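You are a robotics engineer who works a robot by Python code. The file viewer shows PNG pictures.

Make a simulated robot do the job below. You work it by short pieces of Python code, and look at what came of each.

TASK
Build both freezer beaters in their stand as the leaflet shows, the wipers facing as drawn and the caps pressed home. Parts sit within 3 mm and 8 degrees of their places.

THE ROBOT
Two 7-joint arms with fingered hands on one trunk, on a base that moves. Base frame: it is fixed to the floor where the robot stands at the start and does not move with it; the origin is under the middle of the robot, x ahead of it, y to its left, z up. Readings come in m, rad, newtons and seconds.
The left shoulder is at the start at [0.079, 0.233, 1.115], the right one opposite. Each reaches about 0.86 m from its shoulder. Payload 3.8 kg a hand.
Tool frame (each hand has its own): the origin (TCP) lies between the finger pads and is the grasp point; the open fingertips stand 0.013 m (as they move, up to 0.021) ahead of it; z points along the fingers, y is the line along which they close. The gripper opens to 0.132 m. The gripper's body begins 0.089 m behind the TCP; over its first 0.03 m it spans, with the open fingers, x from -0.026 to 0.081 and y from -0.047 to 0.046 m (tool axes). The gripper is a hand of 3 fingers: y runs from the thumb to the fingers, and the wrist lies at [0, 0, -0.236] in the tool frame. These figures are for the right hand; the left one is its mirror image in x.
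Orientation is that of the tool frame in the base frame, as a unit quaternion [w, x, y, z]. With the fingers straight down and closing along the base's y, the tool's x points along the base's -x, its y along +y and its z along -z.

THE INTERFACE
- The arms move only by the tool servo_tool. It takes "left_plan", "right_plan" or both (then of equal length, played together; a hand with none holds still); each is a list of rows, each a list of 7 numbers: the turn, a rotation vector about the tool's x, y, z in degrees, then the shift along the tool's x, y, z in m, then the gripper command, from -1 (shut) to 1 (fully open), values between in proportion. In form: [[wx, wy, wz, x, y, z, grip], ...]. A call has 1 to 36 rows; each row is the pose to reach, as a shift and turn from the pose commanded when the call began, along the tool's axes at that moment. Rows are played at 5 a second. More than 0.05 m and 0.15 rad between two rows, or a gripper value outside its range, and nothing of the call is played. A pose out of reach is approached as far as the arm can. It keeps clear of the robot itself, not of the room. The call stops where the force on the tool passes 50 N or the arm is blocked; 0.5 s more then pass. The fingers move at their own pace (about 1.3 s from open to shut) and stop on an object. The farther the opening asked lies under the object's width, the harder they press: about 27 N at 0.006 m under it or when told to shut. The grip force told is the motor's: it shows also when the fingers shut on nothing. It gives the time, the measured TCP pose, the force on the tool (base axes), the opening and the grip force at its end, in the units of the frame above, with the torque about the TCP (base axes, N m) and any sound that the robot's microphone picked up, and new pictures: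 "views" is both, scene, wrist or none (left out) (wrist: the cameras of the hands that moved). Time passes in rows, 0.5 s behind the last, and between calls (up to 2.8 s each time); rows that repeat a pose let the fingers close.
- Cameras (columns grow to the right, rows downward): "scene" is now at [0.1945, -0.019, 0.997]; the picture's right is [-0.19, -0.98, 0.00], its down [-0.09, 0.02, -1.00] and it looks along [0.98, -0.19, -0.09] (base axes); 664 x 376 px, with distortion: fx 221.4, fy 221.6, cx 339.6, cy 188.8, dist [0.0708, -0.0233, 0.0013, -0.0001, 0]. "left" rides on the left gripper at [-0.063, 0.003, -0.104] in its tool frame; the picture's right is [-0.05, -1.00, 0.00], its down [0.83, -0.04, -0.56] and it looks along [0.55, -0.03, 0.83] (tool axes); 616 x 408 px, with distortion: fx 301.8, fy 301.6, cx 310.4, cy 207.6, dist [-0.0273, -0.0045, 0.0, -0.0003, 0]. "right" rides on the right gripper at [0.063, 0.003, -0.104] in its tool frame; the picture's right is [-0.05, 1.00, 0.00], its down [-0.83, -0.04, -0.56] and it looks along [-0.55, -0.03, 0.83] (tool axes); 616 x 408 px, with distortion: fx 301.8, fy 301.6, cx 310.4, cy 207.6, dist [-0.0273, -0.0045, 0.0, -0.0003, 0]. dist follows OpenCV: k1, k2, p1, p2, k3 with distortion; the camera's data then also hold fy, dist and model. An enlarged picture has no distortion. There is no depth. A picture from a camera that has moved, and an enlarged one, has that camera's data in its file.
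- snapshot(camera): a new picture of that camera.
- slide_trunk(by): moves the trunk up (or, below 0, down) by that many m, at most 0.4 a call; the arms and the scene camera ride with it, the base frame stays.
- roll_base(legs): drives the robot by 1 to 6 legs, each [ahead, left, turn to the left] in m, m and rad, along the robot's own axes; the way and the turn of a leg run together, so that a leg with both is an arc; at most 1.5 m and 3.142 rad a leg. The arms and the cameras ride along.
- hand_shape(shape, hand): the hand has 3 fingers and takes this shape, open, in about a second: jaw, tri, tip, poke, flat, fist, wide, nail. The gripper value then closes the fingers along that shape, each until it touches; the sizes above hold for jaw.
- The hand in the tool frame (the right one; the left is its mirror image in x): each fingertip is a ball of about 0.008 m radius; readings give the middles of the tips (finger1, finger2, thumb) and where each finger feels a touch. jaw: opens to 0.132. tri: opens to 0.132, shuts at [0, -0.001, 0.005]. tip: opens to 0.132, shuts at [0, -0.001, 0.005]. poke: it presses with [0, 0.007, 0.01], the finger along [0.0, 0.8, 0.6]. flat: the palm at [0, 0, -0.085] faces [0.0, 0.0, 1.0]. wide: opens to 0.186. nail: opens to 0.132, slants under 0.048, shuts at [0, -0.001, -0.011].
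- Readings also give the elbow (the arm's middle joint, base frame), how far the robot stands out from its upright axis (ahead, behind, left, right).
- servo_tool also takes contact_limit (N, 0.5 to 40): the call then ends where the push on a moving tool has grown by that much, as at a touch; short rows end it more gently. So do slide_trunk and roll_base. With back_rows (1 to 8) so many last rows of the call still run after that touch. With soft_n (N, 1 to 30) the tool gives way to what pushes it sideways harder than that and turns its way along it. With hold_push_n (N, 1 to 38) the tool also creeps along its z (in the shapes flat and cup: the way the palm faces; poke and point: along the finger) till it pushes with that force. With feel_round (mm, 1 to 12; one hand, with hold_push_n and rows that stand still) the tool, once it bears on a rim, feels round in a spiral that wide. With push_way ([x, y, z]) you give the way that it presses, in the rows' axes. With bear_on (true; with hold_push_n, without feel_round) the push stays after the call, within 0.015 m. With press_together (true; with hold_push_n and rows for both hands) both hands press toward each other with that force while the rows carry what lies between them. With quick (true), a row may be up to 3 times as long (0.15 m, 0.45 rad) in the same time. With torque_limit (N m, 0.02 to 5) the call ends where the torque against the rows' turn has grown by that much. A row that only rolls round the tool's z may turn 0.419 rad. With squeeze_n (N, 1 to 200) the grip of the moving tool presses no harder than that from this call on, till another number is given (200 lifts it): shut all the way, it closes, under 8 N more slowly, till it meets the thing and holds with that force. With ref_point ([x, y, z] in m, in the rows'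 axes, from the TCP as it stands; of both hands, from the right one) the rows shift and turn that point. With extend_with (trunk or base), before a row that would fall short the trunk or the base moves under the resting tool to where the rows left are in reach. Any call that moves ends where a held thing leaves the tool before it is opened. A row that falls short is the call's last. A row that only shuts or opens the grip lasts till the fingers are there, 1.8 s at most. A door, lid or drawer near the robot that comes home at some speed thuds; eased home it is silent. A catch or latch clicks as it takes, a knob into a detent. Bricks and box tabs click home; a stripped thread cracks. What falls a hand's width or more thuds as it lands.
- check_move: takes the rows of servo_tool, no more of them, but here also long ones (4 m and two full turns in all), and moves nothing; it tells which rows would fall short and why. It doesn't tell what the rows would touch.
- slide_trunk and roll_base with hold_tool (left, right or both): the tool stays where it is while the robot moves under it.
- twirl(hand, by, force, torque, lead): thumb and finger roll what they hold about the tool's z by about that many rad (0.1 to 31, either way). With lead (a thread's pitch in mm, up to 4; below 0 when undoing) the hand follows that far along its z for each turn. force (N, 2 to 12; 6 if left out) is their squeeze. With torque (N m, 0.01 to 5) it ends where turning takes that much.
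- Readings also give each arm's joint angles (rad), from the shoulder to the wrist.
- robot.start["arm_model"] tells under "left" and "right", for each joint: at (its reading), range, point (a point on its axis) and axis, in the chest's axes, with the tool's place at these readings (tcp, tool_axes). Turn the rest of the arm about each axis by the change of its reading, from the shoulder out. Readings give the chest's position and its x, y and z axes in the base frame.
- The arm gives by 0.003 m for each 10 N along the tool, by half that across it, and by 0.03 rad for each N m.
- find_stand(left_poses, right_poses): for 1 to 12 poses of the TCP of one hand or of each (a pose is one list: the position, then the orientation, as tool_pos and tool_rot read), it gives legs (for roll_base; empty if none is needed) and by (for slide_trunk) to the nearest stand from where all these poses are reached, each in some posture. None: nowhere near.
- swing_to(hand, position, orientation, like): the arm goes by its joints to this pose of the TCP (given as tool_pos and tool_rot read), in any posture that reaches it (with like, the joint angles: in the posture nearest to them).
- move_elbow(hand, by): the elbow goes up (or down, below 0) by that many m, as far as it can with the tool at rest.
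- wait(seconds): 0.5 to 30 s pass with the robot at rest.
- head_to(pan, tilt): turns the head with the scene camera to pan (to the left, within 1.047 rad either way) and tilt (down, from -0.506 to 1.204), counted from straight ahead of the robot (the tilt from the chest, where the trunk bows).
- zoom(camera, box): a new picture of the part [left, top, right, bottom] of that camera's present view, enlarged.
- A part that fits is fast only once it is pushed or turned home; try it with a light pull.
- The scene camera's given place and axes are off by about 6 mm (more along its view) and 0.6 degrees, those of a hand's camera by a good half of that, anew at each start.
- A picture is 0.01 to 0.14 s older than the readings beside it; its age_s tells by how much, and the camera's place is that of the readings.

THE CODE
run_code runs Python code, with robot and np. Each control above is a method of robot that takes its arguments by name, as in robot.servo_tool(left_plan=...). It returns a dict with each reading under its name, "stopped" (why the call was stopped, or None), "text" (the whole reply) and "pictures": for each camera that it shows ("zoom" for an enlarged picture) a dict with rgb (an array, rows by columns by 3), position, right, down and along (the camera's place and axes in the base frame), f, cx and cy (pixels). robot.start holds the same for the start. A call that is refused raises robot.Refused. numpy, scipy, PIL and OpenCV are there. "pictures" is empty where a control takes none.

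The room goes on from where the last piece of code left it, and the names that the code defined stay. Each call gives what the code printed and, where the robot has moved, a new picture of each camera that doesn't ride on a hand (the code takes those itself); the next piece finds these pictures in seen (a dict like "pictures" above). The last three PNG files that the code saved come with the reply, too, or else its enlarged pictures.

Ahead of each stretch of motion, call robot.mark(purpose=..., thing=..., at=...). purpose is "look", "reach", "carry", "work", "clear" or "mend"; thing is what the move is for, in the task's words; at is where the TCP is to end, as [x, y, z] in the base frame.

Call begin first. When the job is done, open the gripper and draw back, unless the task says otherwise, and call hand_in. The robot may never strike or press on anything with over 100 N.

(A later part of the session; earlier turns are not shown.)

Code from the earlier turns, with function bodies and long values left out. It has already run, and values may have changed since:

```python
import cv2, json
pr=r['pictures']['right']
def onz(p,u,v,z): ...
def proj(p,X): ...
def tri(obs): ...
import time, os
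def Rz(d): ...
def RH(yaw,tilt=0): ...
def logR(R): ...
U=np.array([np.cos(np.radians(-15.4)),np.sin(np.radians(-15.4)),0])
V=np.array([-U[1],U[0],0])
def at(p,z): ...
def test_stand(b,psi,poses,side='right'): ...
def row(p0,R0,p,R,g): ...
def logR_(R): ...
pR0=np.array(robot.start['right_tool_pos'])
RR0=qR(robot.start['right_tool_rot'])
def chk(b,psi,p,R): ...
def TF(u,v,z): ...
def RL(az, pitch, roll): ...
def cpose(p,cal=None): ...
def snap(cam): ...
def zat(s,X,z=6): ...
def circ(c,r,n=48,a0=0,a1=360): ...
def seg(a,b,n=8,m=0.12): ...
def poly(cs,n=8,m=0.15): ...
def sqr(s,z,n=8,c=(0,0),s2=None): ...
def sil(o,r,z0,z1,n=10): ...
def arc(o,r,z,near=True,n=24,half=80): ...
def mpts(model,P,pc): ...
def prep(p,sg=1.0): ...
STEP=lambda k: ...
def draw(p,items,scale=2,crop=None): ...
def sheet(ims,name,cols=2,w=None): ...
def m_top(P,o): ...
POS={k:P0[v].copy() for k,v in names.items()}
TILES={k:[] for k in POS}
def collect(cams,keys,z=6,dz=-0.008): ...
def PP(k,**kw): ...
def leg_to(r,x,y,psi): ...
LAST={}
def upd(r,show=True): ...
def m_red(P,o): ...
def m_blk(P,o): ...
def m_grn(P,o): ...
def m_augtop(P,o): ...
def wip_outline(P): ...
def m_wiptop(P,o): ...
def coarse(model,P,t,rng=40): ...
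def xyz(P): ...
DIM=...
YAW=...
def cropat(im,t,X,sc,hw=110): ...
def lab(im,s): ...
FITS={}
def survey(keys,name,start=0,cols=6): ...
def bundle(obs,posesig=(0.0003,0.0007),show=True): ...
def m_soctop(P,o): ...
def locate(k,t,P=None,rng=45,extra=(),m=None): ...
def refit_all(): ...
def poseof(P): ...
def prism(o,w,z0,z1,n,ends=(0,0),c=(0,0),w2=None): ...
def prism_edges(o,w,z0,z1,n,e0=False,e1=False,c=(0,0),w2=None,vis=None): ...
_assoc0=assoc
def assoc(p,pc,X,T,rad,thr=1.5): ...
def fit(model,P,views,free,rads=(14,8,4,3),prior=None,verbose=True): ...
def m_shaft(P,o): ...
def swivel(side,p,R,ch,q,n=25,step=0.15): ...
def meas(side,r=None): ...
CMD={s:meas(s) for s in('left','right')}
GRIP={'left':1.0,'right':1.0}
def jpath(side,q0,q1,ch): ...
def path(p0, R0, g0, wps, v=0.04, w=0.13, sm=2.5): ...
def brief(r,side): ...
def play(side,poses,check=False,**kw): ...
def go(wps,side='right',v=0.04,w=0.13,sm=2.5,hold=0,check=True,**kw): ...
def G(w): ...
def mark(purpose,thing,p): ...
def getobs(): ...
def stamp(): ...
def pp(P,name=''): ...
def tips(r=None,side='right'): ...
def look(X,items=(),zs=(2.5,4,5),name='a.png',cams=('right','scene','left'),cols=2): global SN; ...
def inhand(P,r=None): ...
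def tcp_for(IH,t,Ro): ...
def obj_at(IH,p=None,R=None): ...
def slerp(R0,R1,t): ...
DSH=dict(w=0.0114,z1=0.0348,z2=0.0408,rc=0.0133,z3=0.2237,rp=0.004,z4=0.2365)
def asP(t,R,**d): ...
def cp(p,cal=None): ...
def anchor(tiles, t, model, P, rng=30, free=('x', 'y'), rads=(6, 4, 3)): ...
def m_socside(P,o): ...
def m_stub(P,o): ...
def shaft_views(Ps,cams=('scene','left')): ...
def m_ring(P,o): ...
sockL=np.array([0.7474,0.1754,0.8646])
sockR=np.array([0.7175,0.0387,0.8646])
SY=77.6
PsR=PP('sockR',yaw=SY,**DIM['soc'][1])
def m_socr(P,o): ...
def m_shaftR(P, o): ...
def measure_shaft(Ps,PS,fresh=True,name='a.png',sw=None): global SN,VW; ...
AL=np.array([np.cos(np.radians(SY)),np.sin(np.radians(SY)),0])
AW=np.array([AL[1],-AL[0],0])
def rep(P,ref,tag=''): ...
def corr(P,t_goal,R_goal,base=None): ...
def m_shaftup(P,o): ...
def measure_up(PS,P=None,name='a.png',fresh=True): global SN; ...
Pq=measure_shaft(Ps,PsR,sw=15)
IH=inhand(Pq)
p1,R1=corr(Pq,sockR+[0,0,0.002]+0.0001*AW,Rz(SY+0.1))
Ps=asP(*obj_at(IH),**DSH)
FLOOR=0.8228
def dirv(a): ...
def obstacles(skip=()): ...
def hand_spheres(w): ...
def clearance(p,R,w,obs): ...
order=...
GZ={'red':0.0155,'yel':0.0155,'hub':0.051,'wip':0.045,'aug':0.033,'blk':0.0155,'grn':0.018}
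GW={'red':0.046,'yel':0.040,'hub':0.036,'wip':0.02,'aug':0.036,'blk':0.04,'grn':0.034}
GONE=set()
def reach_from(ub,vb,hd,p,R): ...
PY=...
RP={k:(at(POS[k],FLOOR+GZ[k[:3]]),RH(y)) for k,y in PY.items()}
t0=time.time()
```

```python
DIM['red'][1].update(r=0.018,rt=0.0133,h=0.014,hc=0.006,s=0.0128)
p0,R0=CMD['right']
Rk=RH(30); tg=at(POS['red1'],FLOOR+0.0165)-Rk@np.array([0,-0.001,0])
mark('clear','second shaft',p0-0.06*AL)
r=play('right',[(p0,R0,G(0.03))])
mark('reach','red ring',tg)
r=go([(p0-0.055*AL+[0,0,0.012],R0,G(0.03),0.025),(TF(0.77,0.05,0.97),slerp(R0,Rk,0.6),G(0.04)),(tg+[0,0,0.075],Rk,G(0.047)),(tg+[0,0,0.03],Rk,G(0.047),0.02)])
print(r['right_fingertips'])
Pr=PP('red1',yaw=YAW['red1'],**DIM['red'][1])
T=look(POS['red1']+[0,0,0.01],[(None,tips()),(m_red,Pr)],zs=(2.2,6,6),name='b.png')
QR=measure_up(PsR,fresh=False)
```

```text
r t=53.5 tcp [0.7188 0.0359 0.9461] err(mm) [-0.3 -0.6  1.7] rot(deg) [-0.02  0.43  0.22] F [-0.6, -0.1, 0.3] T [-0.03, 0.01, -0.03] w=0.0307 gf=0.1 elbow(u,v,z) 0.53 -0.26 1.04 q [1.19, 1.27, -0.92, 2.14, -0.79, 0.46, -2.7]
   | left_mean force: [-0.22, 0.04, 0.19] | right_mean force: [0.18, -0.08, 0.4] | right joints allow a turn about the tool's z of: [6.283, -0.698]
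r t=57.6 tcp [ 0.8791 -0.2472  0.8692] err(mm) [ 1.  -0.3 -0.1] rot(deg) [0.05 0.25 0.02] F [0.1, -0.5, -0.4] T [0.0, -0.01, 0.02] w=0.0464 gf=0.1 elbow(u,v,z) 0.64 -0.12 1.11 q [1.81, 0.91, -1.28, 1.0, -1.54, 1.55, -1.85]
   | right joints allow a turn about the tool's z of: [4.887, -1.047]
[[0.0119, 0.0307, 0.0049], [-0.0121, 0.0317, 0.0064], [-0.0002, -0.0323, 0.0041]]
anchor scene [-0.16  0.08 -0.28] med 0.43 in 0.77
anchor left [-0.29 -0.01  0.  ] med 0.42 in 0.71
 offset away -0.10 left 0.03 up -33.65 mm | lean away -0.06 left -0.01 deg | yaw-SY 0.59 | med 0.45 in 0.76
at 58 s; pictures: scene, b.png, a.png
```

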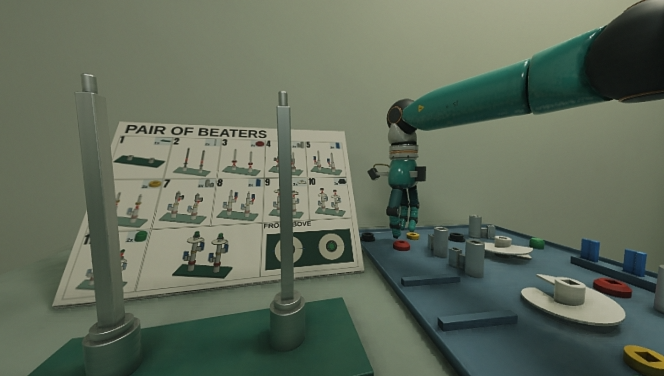

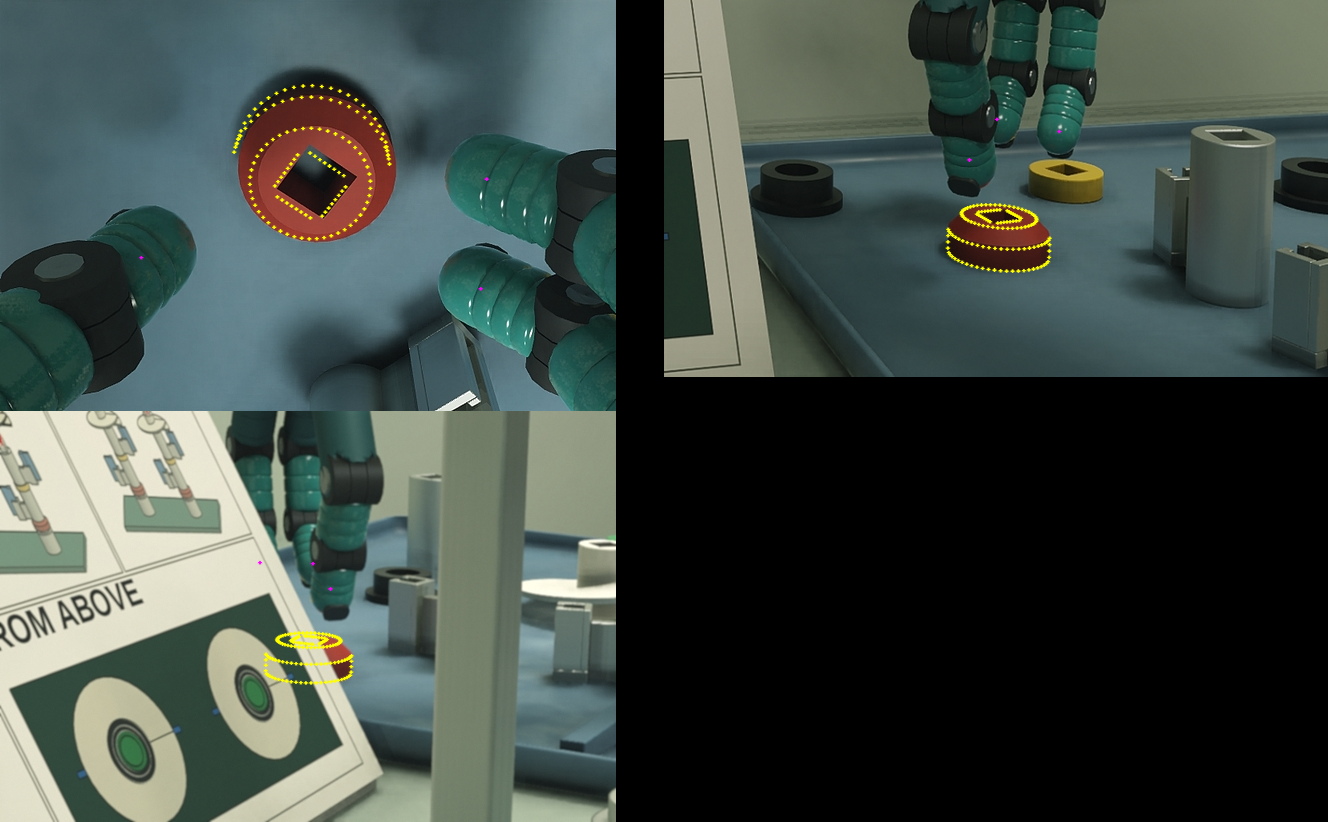

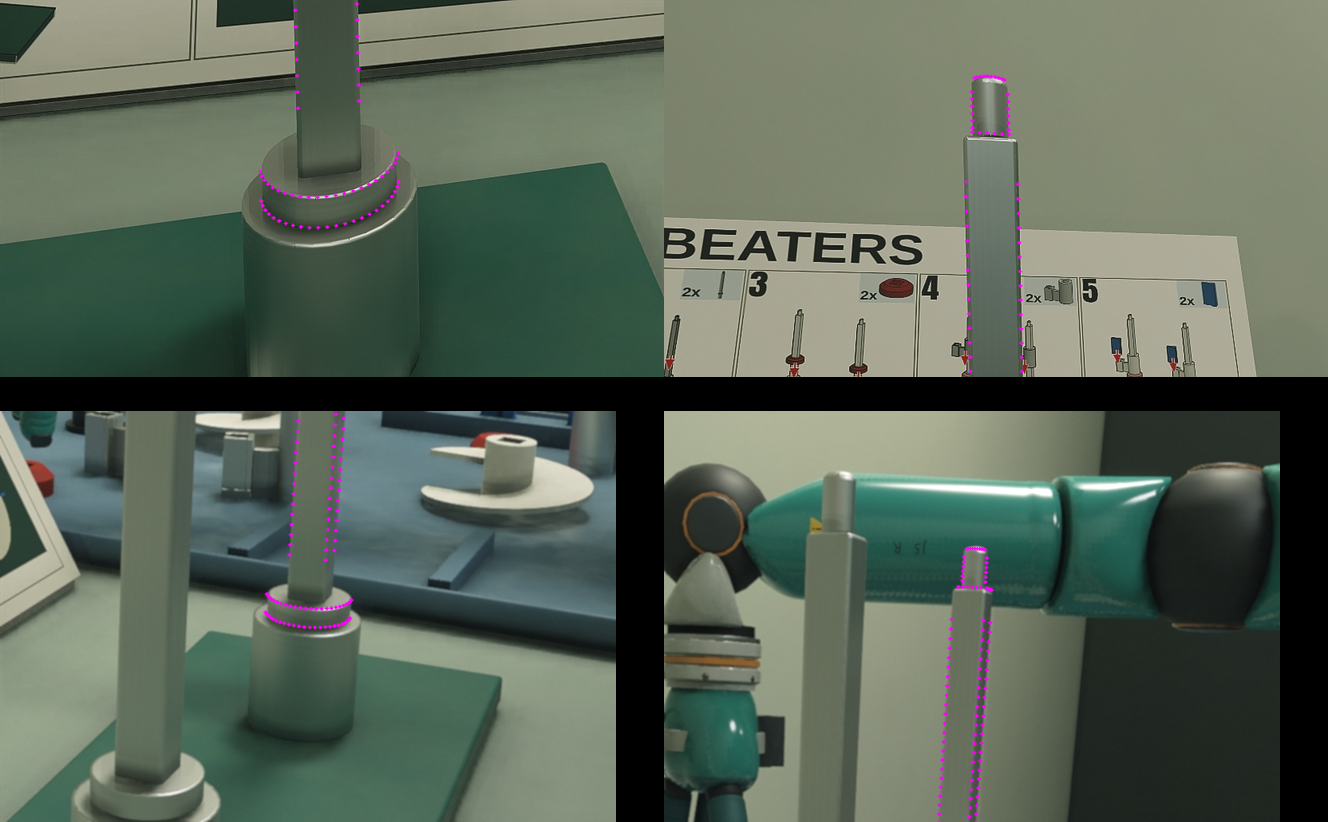

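```python
def local(k,model,P,z=3,free=('x','y','yaw'),rng=25,show=None):
    s=snap('right'); t=zat(s,xyz(P)-[0,0,0.005],z); Q=coarse(model,P,t,rng); c=onz(cp(t),*proj(cp(t),xyz(Q))[0],P['z']); Q.update(x=c[0],y=c[1],z=c[2])
    Q=fit(model,Q,[t],list(free),rads=(8,5,3),verbose=False); print(k,'shift mm',((xyz(Q)-xyz(P))*1000).round(1),end=' '); pp(Q)
    if show: sheet([draw(t,[(model,Q)],1)],show,1)
    return Q,t
Qr,t=local('red1',m_red,Pr,free=('x','y','yaw','r','rt','h','hc','s'))
tg=at(xyz(Qr),FLOOR+0.0165)-Rk@np.array([0,-0.001,0])
p0,R0=CMD['right']; tg[:2]+=(p0-meas('right')[0])[:2]*0.5
ps=path(p0,R0,GRIP['right'],[(tg+[0,0,0.018],Rk,G(0.047),0.005),(tg+[0,0,0.004],Rk,G(0.047),0.005),(tg-[0,0,0.004],Rk,G(0.047),0.002)],sm=0.5)
r=play('right',ps,contact_limit=2.5); print(r['right_fingertips'])
T=look(POS['red1'],[(None,tips())],zs=(2.5,6,6),cams=('right','scene'))
```

```text
red1 shift mm [ 1.4 -0.9  0. ]  x=0.8790 y=-0.2470 z=0.8367 yaw=-8.83 r=0.0179 rt=0.0129 h=0.0136 hc=0.0050 s=0.0127 _med=0.09 _n=136.00 _in=0.98
r t=60.1 tcp [ 0.8776 -0.2476  0.8407] err(mm) [0. 0. 0.] rot(deg) [0. 0. 0.] F [0.2, -0.5, 0.1] T [-0.02, -0.01, 0.01] w=0.0467 gf=0.1 elbow(u,v,z) 0.64 -0.13 1.10 q [1.77, 0.89, -1.28, 1.0, -1.56, 1.5, -1.85]
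   | right joints allow a turn about the tool's z of: [4.887, -1.047] | stopped in row 10 (right hand): the force on the tool changed by as much as was asked; the commanded pose now lies on the row's line, as far along as the tool got
[[0.0119, 0.0307, 0.0049], [-0.0123, 0.0311, 0.0047], [-0.0002, -0.0323, 0.0041]]
at 60 s; pictures: scene, a.png
```

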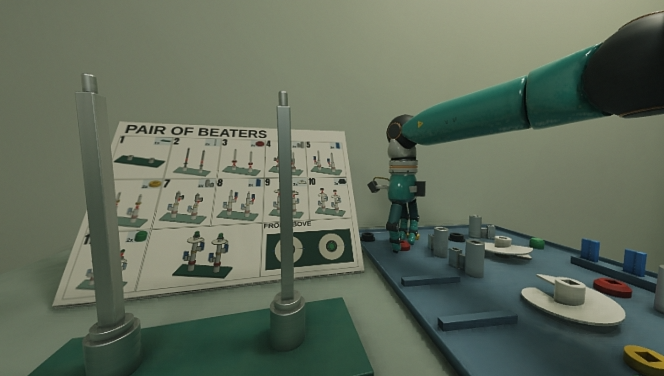

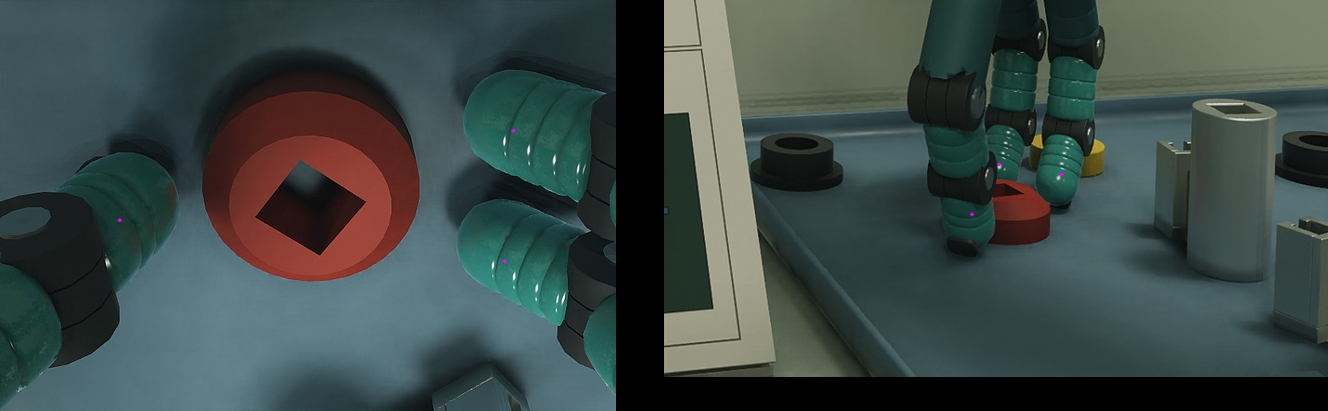

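```python
p0,R0=CMD['right']
r=play('right',[(p0-[0,0,0.0007],R0,-1.0)],squeeze_n=15); print(r['right_fingertips'])
T=look(POS['red1'],[(None,tips())],zs=(2.5,6,6),cams=('right','scene'))
```

```text
r t=61.4 tcp [ 0.8786 -0.2475  0.8417] err(mm) [1.  0.1 1.7] rot(deg) [-0.22 -0.06 -0.11] F [1.5, -3.3, 3.4] T [-0.13, 0.0, 0.01] w=0.0297 gf=0.0 elbow(u,v,z) 0.64 -0.13 1.10 q [1.77, 0.89, -1.28, 1.0, -1.56, 1.5, -1.85]
   | right_touch: [-, [-0.0108, 0.0219, 0.0145], -] | right joints allow a turn about the tool's z of: [4.712, -1.047]
[[0.0123, 0.0239, 0.0044], [-0.0117, 0.0234, 0.0057], [0.0, -0.0245, 0.0039]]
at 61 s; pictures: scene, a.png
```

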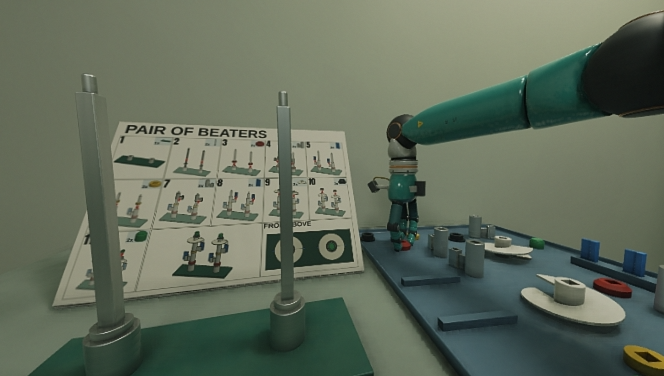

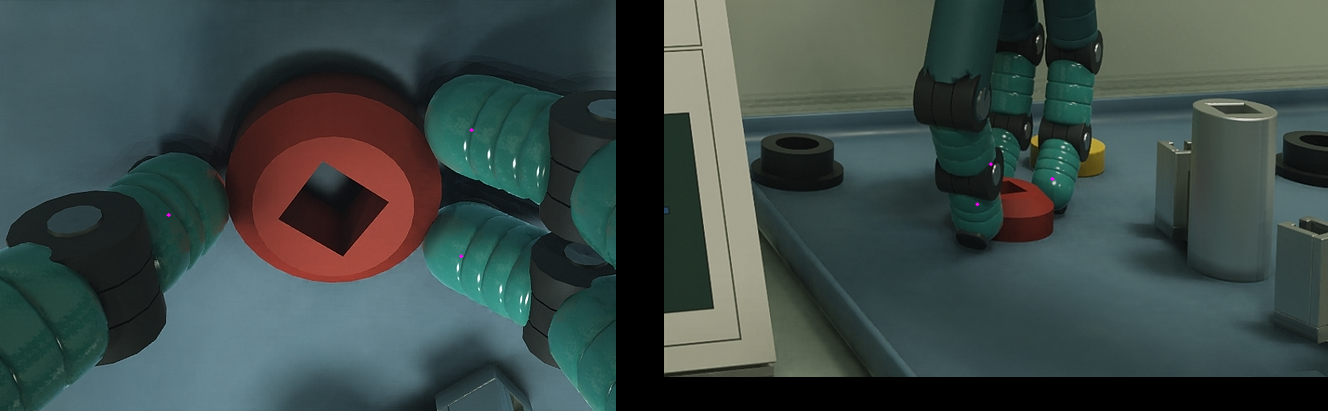

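```python
p0,R0=CMD['right']
r=play('right',[(p0,R0,-1.0)]); print(r['right_fingertips'])
T=look(POS['red1'],[(None,tips())],zs=(2.5,6,6),cams=('right','scene'))
```

```text
r t=62.1 tcp [ 0.8791 -0.2484  0.839 ] err(mm) [ 1.5 -0.8 -1. ] rot(deg) [-0.03  0.11 -0.  ] F [1.1, -1.5, 2.4] T [-0.07, -0.02, -0.01] w=0.0290 gf=14.9 elbow(u,v,z) 0.64 -0.13 1.10 q [1.77, 0.89, -1.28, 1.0, -1.56, 1.5, -1.85]
   | left_mean force: [-0.02, 0.04, -0.25] | right_mean force: [0.66, -1.31, 2.72] | right_touch: [[0.0081, 0.017, 0.005], [-0.0094, 0.017, 0.0075], [-0.0006, -0.0168, 0.0049]] | right joints allow a turn about the tool's z of: [4.712, -1.047]
[[0.0119, 0.0227, 0.0045], [-0.0112, 0.0205, 0.0052], [0.0005, -0.0234, 0.0029]]
at 62 s; pictures: scene, a.png
```

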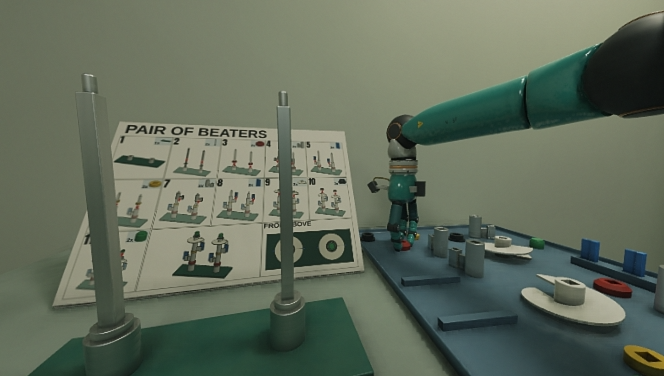

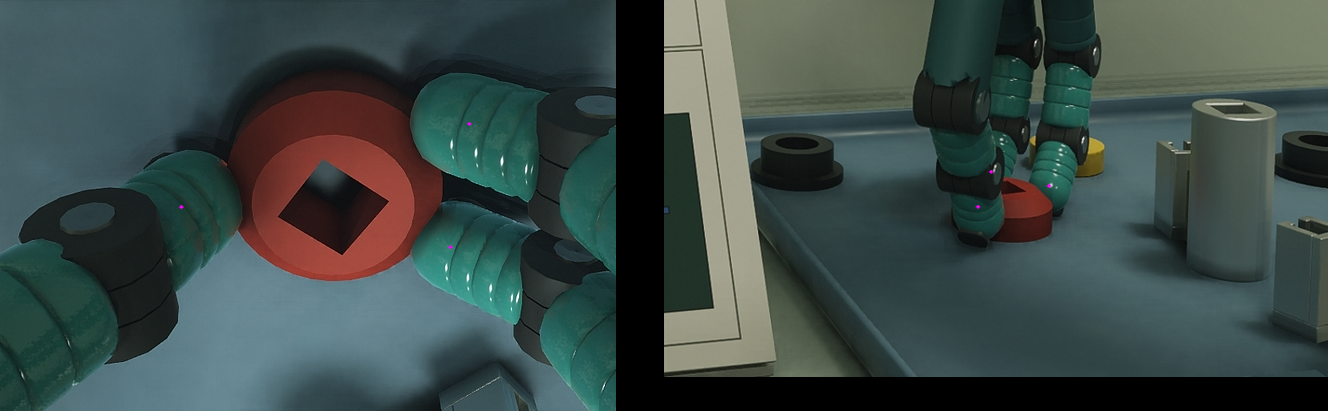

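```python
# tool pose that belongs to a picture of the right camera
_o,_R=cpose(dict(pr,cam='right'),{'right':np.zeros(6)}); MT=(RR0.T@(_o-pR0),RR0.T@_R)
def tool_of(t):
    o,R=cpose(t,{'right':np.zeros(6)}); Rt=R@MT[1].T; return o-Rt@MT[0],Rt
OCC=[]
def occ_update(p,R,margin=0.001):
    global OCC
    S=[]
    for tp in LAST['right_fingertips']:
        x,y,z=tp; s=np.sign(y) if abs(y)>0.002 else 1
        J=np.array([[x,y,z,0.0082],[x*1.1,y+s*0.014,z-0.014,0.0105],[x*1.25,y+s*0.024,z-0.042,0.012],[x*1.4,s*0.03,-0.085,0.011]])
        for a,b in zip(J[:-1],J[1:]): S+=[a+(b-a)*t for t in(0,0.2,0.4,0.6,0.8)]
        S.append([x,y+s*0.003,z+0.007,0.005])
    S=np.array(S); OCC=np.c_[S[:,:3]@R.T+p,S[:,3]+margin]
def assoc(p,pc,X,T,rad,thr=1.5):
    bad=~np.isfinite(X).all(1); X=np.where(bad[:,None],pc['position']+pc['along'],X)
    u,n,ok=_assoc0(p,pc,X,T,rad,thr); ok=ok&~bad
    if len(OCC):
        d=X-pc['position']; L=np.linalg.norm(d,axis=1); d=d/L[:,None]; c=OCC[:,:3]-pc['position']; a=d@c.T
        ok&=~(((c*c).sum(1)[None]-a*a<OCC[None,:,3]**2)&(a<L[:,None]+0.002)).any(1)
    return u,n,ok
def fit_inhand(model,P,IH,z=3,rng=20,free=('x','y','z','rx','ry','yaw'),off=(0,0,-0.005),prior=None,rads=(10,6,4,3)):
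    s=snap('right'); pt,Rt=tool_of(s); occ_update(pt,Rt)
    d={k:v for k,v in P.items() if k not in('x','y','z','rx','ry','yaw','R0') and k[0]!='_'}
    Q=asP(*obj_at(IH,pt,Rt),**d); t=zat(s,xyz(Q)+off,z)
    if rng: Q=coarse(model,Q,t,rng)
    Q=fit(model,Q,[t],list(free),rads=rads,verbose=False,prior=prior); to,Ro=poseof(Q); IH2=(Rt.T@(to-pt),Rt.T@Ro)
    print('in hand: pos mm',(IH2[0]*1000).round(2),'change deg',np.degrees(logR_(IH2[1]@IH[1].T)).round(2),'axis',np.degrees(IH2[1][:2,2]).round(2),'med %.2f in %.2f'%(Q['_med'],Q['_in']))
    return IH2,draw(t,[(model,Q)],1)
DIM['red'][1].update(r=0.018,rt=0.013,h=0.014,hc=0.005,s=0.0127)
Pr=dict(Qr,**DIM['red'][1]); IH=inhand(Pr)
IH,im=fit_inhand(m_red,Pr,IH,z=2.5,rng=30)
TIPZ=1.0675; SHZ=1.0545
def place_pose(IH,s_,zbot,hgt,yaw): return tcp_for(IH,at(s_,zbot+hgt),Rz(yaw))
pT,RT=place_pose(IH,sockL,TIPZ+0.006,0.014,SY-90); print(pT)
p0,R0=CMD['right']
mark('carry','red ring',at(pT,0.99))
r=go([(p0+[0,0,0.03],R0,-1,0.012),(p0+[0,0,0.07],R0,-1),(TF(0.80,0.02,1.04),R0,-1),(TF(0.735,0.16,1.12),RT,-1),(pT+[0,0,0.025],RT,-1),(pT,RT,-1,0.015)])
IH,im2=fit_inhand(m_red,Pr,IH,z=2.5)
Pp=asP(*obj_at(IH,*CMD['right']),**DIM['red'][1])
T=look(at(sockL,TIPZ+0.003),[(m_red,Pp)],zs=(5,6),cams=('scene','left'),name=None)
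sheet([im,im2]+[draw(t,[(m_red,Pp)],1) for t in T],'a.png')
```

```text
in hand: pos mm [-0.53  1.78  2.2 ] change deg [-0.45 -0.4  -0.28] axis [ 0.29 -0.48] med 0.19 in 0.98
[0.7471 0.1772 1.0897]
r t=66.8 tcp [0.7509 0.1767 1.0884] err(mm) [ 3.8 -0.5 -1.3] rot(deg) [0.13 0.09 0.07] F [0.0, -0.4, -1.1] T [0.03, -0.03, 0.0] w=0.0274 gf=10.5 elbow(u,v,z) 0.62 0.08 1.26 q [2.45, 0.4, -1.29, 1.26, -1.13, 1.72, -0.83]
   | right_touch: [[0.0091, 0.0155, 0.0046], [-0.0088, 0.015, 0.0058], [-0.0002, -0.0164, 0.0075]] | right joints allow a turn about the tool's z of: [4.189, -2.269]
in hand: pos mm [-0.28  0.85  2.76] change deg [-1.95  1.61 -0.02] axis [-1.32 -2.43] med 0.16 in 0.99
at 67 s; pictures: scene, a.png
```

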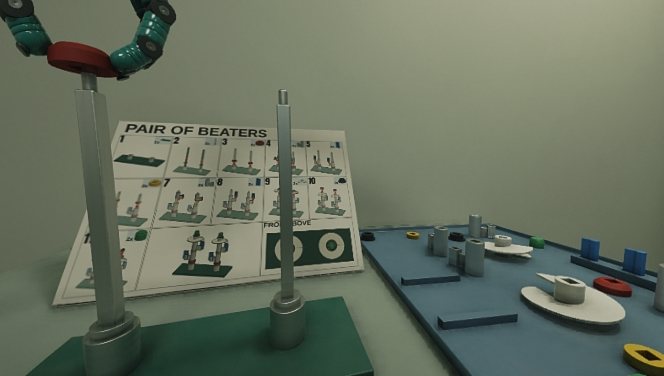

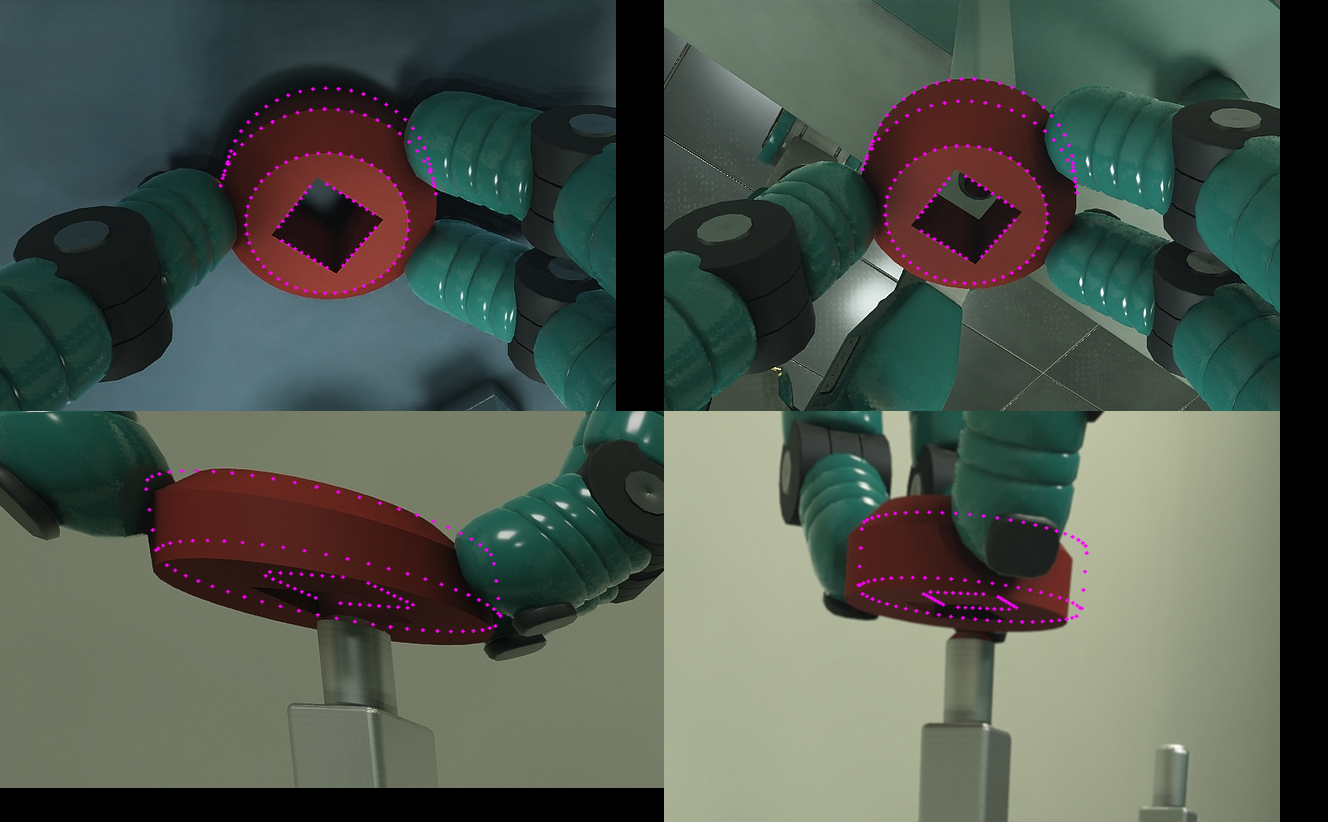

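```python
def m_tip(P,o):
    cs,vis=prism(o,P['w'],0,0,0); E=[]
    for i in range(4):
        if vis[i]!=vis[i-1]: E.append(seg(cs[i]+(-0.022,),cs[i]+(-0.001,),14,0.03))
        if vis[i]: E.append(seg(cs[i]+(0,),cs[(i+1)%4]+(0,),6,0.15))
    if P.get('pin',1): E+=sil(o,P['rp'],0.002,P['hp']-0.0015,10)
    if P.get('pin',1)==1: E+=[arc(o,P['rp']-0.0005,P['hp'],o[2]<P['hp'],8,50)]
    return E
TP={'L':dict(x=sockL[0],y=sockL[1],z=1.054,yaw=SY,w=0.0115,rp=0.004,hp=0.0133),'R':dict(x=sockR[0],y=sockR[1],z=1.054,yaw=SY,w=0.0115,rp=0.004,hp=0.0133)}
def dims(P): return {k:v for k,v in P.items() if k not in('x','y','z','rx','ry','yaw','R0') and k[0]!='_'}
def measure_over(side,model,D,IH,hgt,pin=1,rng=22,name='a.png',extra=(),zs=None,zc=0.004,tfree=('x','y','z'),pri=0.25):
    global SN,TT
    SN={c:snap(c) for c in('scene','left')}; tp=dict(TP[side],pin=pin); zs=zs or ((4 if side=='L' else 6),6)
    pc,Rc=CMD['right']; Pp=asP(*obj_at(IH,pc,Rc),**D); occ_update(pc,Rc,0.0015)
    TT=[zat(SN[c],xyz(tp)+[0,0,0.008+zc],z) for c,z in zip(('scene','left'),zs)]
    Q=coarse(m_tip,tp,TT[0],12); Q=coarse(m_tip,Q,TT[1],10)
    Q=fit(m_tip,Q,TT,['x','y','z'],rads=(6,4,3),verbose=False)
    for t in TT:
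        q=fit(m_tip,Q,[t],['x','y','z'],rads=(4,3),verbose=False,prior={'x':0.002,'y':0.002,'z':0.002}); o=cp(t)['position']; a=xyz(q)-o;b=xyz(Q)-o
        t['_dR']=cv2.Rodrigues(np.cross(a/np.linalg.norm(a),b/np.linalg.norm(b)))[0]
    rep(Q,at(POS['sock'+side],1.054),'tip:')
    P=coarse(model,Pp,TT[0],rng); P=coarse(model,P,TT[1],rng)
    P=fit(model,P,TT,['x','y','z'],rads=(16,10),verbose=False)
    occ_update(pc+xyz(P)-xyz(Pp),Rc,0.001)
    P=fit(model,P,TT,['x','y','z','rx','ry','yaw'],rads=(8,5,3),verbose=False,prior={'rx':pri,'ry':pri,'yaw':0.1})
    t,R=poseof(P); B=dict(P); b=t-R[:,2]*hgt; B.update(x=b[0],y=b[1],z=b[2]); rep(B,xyz(Q),'part bottom vs shoulder:')
    sheet(list(extra)+[draw(t,[(model,P),(m_tip,Q)],1) for t in TT],name)
    return P,Q
def aim(P,Q,hgt,dz,yaw):
    # commanded pose that puts the part's bottom dz over the shoulder, level
    t,R=poseof(P); Rg=Rz(yaw); dR=Rg@R.T; pc,Rc=CMD['right']; tg=xyz(Q)+[0,0,dz+hgt]
    return tg+dR@(pc-t),dR@Rc
P,Q=measure_over('L',m_red,DIM['red'][1],IH,0.014)
```

```text
tip: offset away 0.29 left -0.33 up -0.28 mm | lean away 0.00 left 0.00 deg | yaw-SY 0.00 | med 0.42 in 0.84
part bottom vs shoulder: offset away 1.46 left 3.66 up 17.21 mm | lean away -2.52 left 0.47 deg | yaw-SY -90.00 | med 0.47 in 0.67
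at 67 s; pictures: a.png
```

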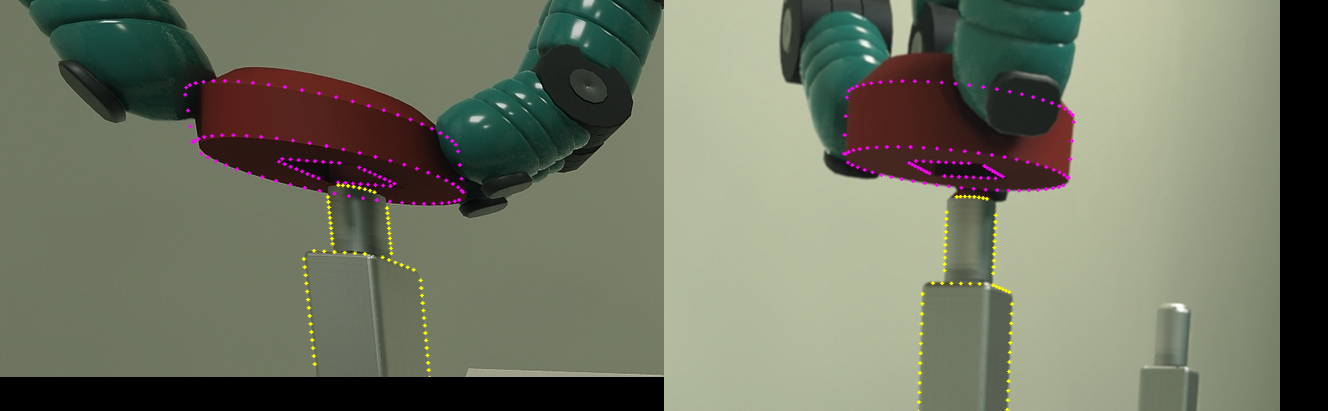

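```python
P2=fit(m_red,dict(P,r=0.0176),TT,['x','y','z','rx','ry','yaw','r','hc','s'],rads=(10,6,4,3),prior={'rx':0.4,'ry':0.4,'yaw':0.1})
t,R=poseof(P2); b=t-R[:,2]*0.014; rep(dict(P2,x=b[0],y=b[1],z=b[2]),xyz(Q))
sheet([draw(t,[(m_red,P2),(m_tip,Q)],2) for t in TT],'a.png',1)
```

```text
x=0.7492 y=0.1785 z=1.0849 rx=0.09 ry=-0.01 yaw=-0.00 r=0.0179 rt=0.0130 h=0.0140 hc=0.0051 s=0.0127 _med=0.38 _n=192.00 _in=0.72
 offset away 1.41 left 3.63 up 17.22 mm | lean away -2.48 left 0.43 deg | yaw-SY -90.00 | med 0.38 in 0.72
at 67 s; pictures: a.png
```

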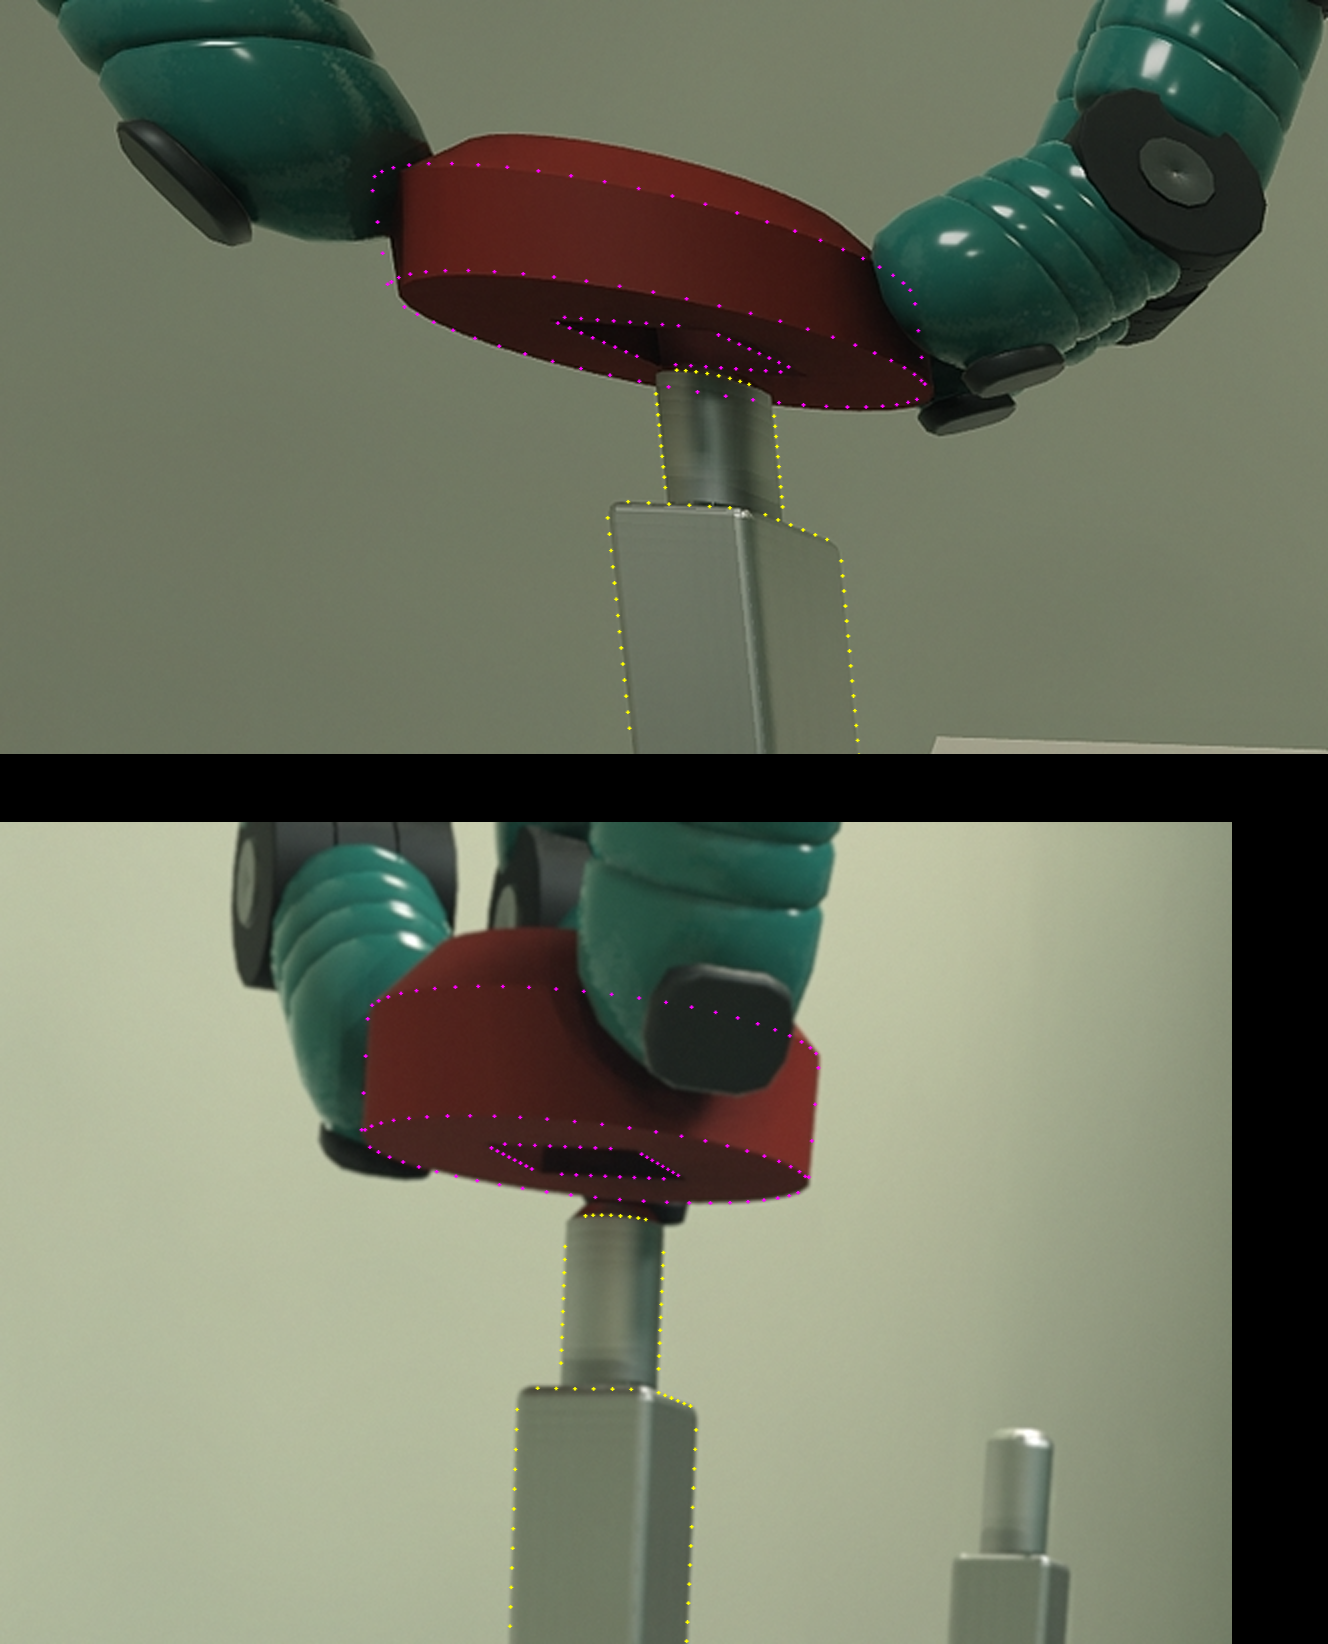

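```python
def ends(o,r,z,n=7,half=22):
    a=np.degrees(np.arctan2(o[1],o[0])); return [circ((0,0,z),r,n,a+s*88-half,a+s*88+half) for s in(1,-1)]
def m_red(P,o):
    E=sil(o,P['r'],-P['h'],-P['hc'],10)+[arc(o,P['r'],-P['h']),arc(o,P['r'],-P['hc'])]
    if o[2]>0: E+=[circ((0,0,0),P['rt'])]+sqr(P['s'],0)
    elif o[2]<-0.014: E+=[arc(o,P['r'],-P['h'],False)]+sqr(P['s'],-P['h'])+ends(o,P['r'],-P['h'])
    return E
DIM['red']=(m_red,DIM['red'][1])
def assoc(p,pc,X,T,rad,thr=1.5):
    bad=~np.isfinite(X).all(1); X=np.where(bad[:,None],pc['position']+pc['along'],X)
    u,n,ok=_assoc0(p,pc,X,T,rad,thr); return u,n,ok&~bad&~occl(pc,X)
def occl(pc,X):
    if not len(OCC): return np.zeros(len(X),bool)
    d=X-pc['position']; L=np.linalg.norm(d,axis=1); d=d/L[:,None]; c=OCC[:,:3]-pc['position']; a=d@c.T; h2=OCC[None,:,3]**2-((c*c).sum(1)[None]-a*a)
    return ((h2>0)&(a-np.sqrt(np.maximum(h2,0))<L[:,None]-0.001)).any(1)
def draw(p,items,scale=2,crop=None):
    im=cv2.resize(p['rgb'],None,fx=scale,fy=scale,interpolation=cv2.INTER_CUBIC); pc=cp(p)
    for j,(m,P) in enumerate(items):
        X=mpts(m,P,pc)[0] if m is not None else np.atleast_2d(P); X=X[np.isfinite(X).all(1)]
        oc=occl(pc,X) if m is not None else np.zeros(len(X),bool)
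        for (u,v),b in zip(proj(pc,X),oc):
            if abs(u)<5000 and abs(v)<5000: cv2.circle(im,(int(round((u+.5)*scale*8-4)),int(round((v+.5)*scale*8-4))),5 if b else 9,(0,0,255) if b else [(255,0,255),(255,255,0),(0,255,255),(255,128,0)][j%4],-1,cv2.LINE_AA,3)
    return im
def fit_part(model,Pp,TT,pc,Rc,rng=22,pri=0.5):
    P=coarse(model,Pp,TT[0],rng); P=coarse(model,P,TT[1],rng); out=[]
    occ_update(pc+xyz(P)-xyz(Pp),Rc,0.0)
    P=fit(model,P,TT,['x','y','z'],rads=(12,),verbose=False)
    occ_update(pc+xyz(P)-xyz(Pp),Rc,0.0)
    for d in([0,0,0],AL*0.0008,-AL*0.0008,AW*0.0008,-AW*0.0008):
        c=xyz(P)+d; out.append(fit(model,dict(P,x=c[0],y=c[1]),TT,['x','y','z','rx','ry','yaw'],rads=(10,6,4,3),verbose=False,prior={'rx':pri,'ry':pri,'yaw':0.15}))
    sc=[q['_in']*q['_n'] for q in out]; b=out[int(np.argmax(sc))]
    print('starts spread mm',[round(float(np.linalg.norm(xyz(q)-xyz(b))*1000),2) for q in out],np.round(sc).tolist())
    return b
pc,Rc=CMD['right']; Pp=asP(*obj_at(IH,pc,Rc),**DIM['red'][1])
P=fit_part(m_red,Pp,TT,pc,Rc)
t,R=poseof(P); b=t-R[:,2]*0.014; rep(dict(P,x=b[0],y=b[1],z=b[2]),xyz(Q))
sheet([draw(t,[(m_red,P),(m_tip,Q)],1) for t in TT],'a.png',2)
```

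```text
starts spread mm [0.0, 0.0, 0.0, 0.0, 0.0] [135.0, 135.0, 136.0, 136.0, 135.0]
 offset away 1.62 left 3.16 up 17.29 mm | lean away -2.45 left 0.47 deg | yaw-SY -90.00 | med 0.74 in 0.56
at 67 s; pictures: a.png
```

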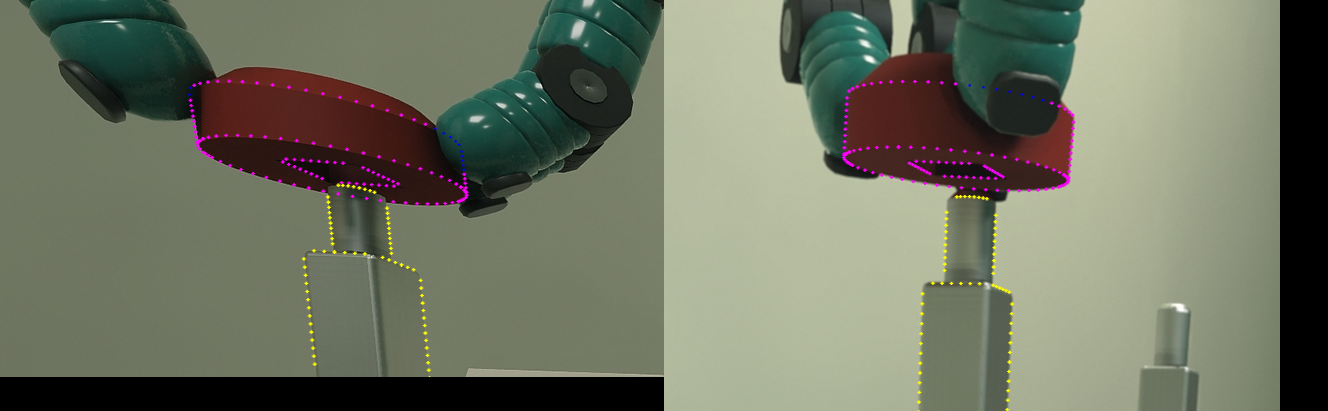

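```python
P=fit(m_red,P,TT,['x','y','z','rx','ry','r','s'],rads=(6,4,3),prior={'rx':0.5,'ry':0.5}); DIM['red'][1]['r']=float(np.clip(P['r'],0.0176,0.018))
def measure_over(side,model,D,IH,hgt,pin=1,rng=22,name='a.png',extra=(),zs=None,zc=0.004,pri=0.5):
    global SN,TT,IHW
    SN={c:snap(c) for c in('scene','left')}; tp=dict(TP[side],pin=pin); zs=zs or ((4 if side=='L' else 6),6)
    pc,Rc=CMD['right']; Pp=asP(*obj_at(IH,pc,Rc),**D); occ_update(pc,Rc,0.001)
    TT=[zat(SN[c],xyz(tp)+[0,0,0.008+zc],z) for c,z in zip(('scene','left'),zs)]
    Q=coarse(m_tip,tp,TT[0],12); Q=coarse(m_tip,Q,TT[1],10)
    Q=fit(m_tip,Q,TT,['x','y','z'],rads=(6,4,3),verbose=False)
    for t in TT:
        q=fit(m_tip,Q,[t],['x','y','z'],rads=(4,3),verbose=False,prior={'x':0.002,'y':0.002,'z':0.002}); o=cp(t)['position']; a=xyz(q)-o;b=xyz(Q)-o
        t['_dR']=cv2.Rodrigues(np.cross(a/np.linalg.norm(a),b/np.linalg.norm(b)))[0]
    rep(Q,at(POS['sock'+side],1.054),'tip:')
    P=fit_part(model,Pp,TT,pc,Rc,rng,pri)
    t,R=poseof(P); b=t-R[:,2]*hgt; rep(dict(P,x=b[0],y=b[1],z=b[2]),xyz(Q),'part bottom vs shoulder:')
    IHW=(Rc.T@(t-pc),Rc.T@R)
    sheet(list(extra)+[draw(t,[(model,P),(m_tip,Q)],1) for t in TT],name)
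    return P,Q
pc,Rc=CMD['right']; t,R=poseof(P); IHW=(Rc.T@(t-pc),Rc.T@R)
p1,R1=aim(P,Q,0.014,0.0155,SY-90); p2=p1-[0,0,0.012]
r=go([(p1,R1,-1,0.002),(p2,R1,-1,0.005)],w=0.025,sm=0.5,contact_limit=3)
IH,im=fit_inhand(m_red,Pr,IH,z=2.5,rng=8)
P,Q=measure_over('L',m_red,DIM['red'][1],IHW,0.014,pin=0,rng=10,extra=[im,im*0])
```

```text
x=0.7492 y=0.1783 z=1.0849 rx=0.12 ry=0.04 yaw=-0.00 r=0.0179 rt=0.0130 h=0.0140 hc=0.0050 s=0.0126 _med=0.45 _n=243.00 _in=0.67
r t=68.2 tcp [0.7473 0.1739 1.0754] err(mm) [ 1.6  0.  -0.7] rot(deg) [-0.12  0.07  0.08] F [-0.3, -0.6, 0.0] T [-0.02, 0.0, -0.04] w=0.0274 gf=10.9 elbow(u,v,z) 0.62 0.08 1.26 q [2.42, 0.41, -1.29, 1.28, -1.12, 1.71, -0.83]
   | right_touch: [[0.0092, 0.0158, 0.0051], [-0.0086, 0.0163, 0.0067], [-0.0004, -0.0169, 0.0066]] | right joints allow a turn about the tool's z of: [4.189, -2.269]
in hand: pos mm [-0.28  0.85  2.75] change deg [0.03 0.04 0.22] axis [-1.35 -2.4 ] med 0.15 in 0.98
tip: offset away 0.37 left -0.60 up -0.30 mm | lean away 0.00 left 0.00 deg | yaw-SY 0.00 | med 0.38 in 0.85
starts spread mm [0.0, 0.08, 0.06, 0.03, 0.01] [120.0, 120.0, 119.0, 118.0, 120.0]
part bottom vs shoulder: offset away -1.04 left -2.34 up 4.60 mm | lean away 1.18 left 1.47 deg | yaw-SY -90.01 | med 0.85 in 0.58
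at 68 s; pictures: scene, a.png
```

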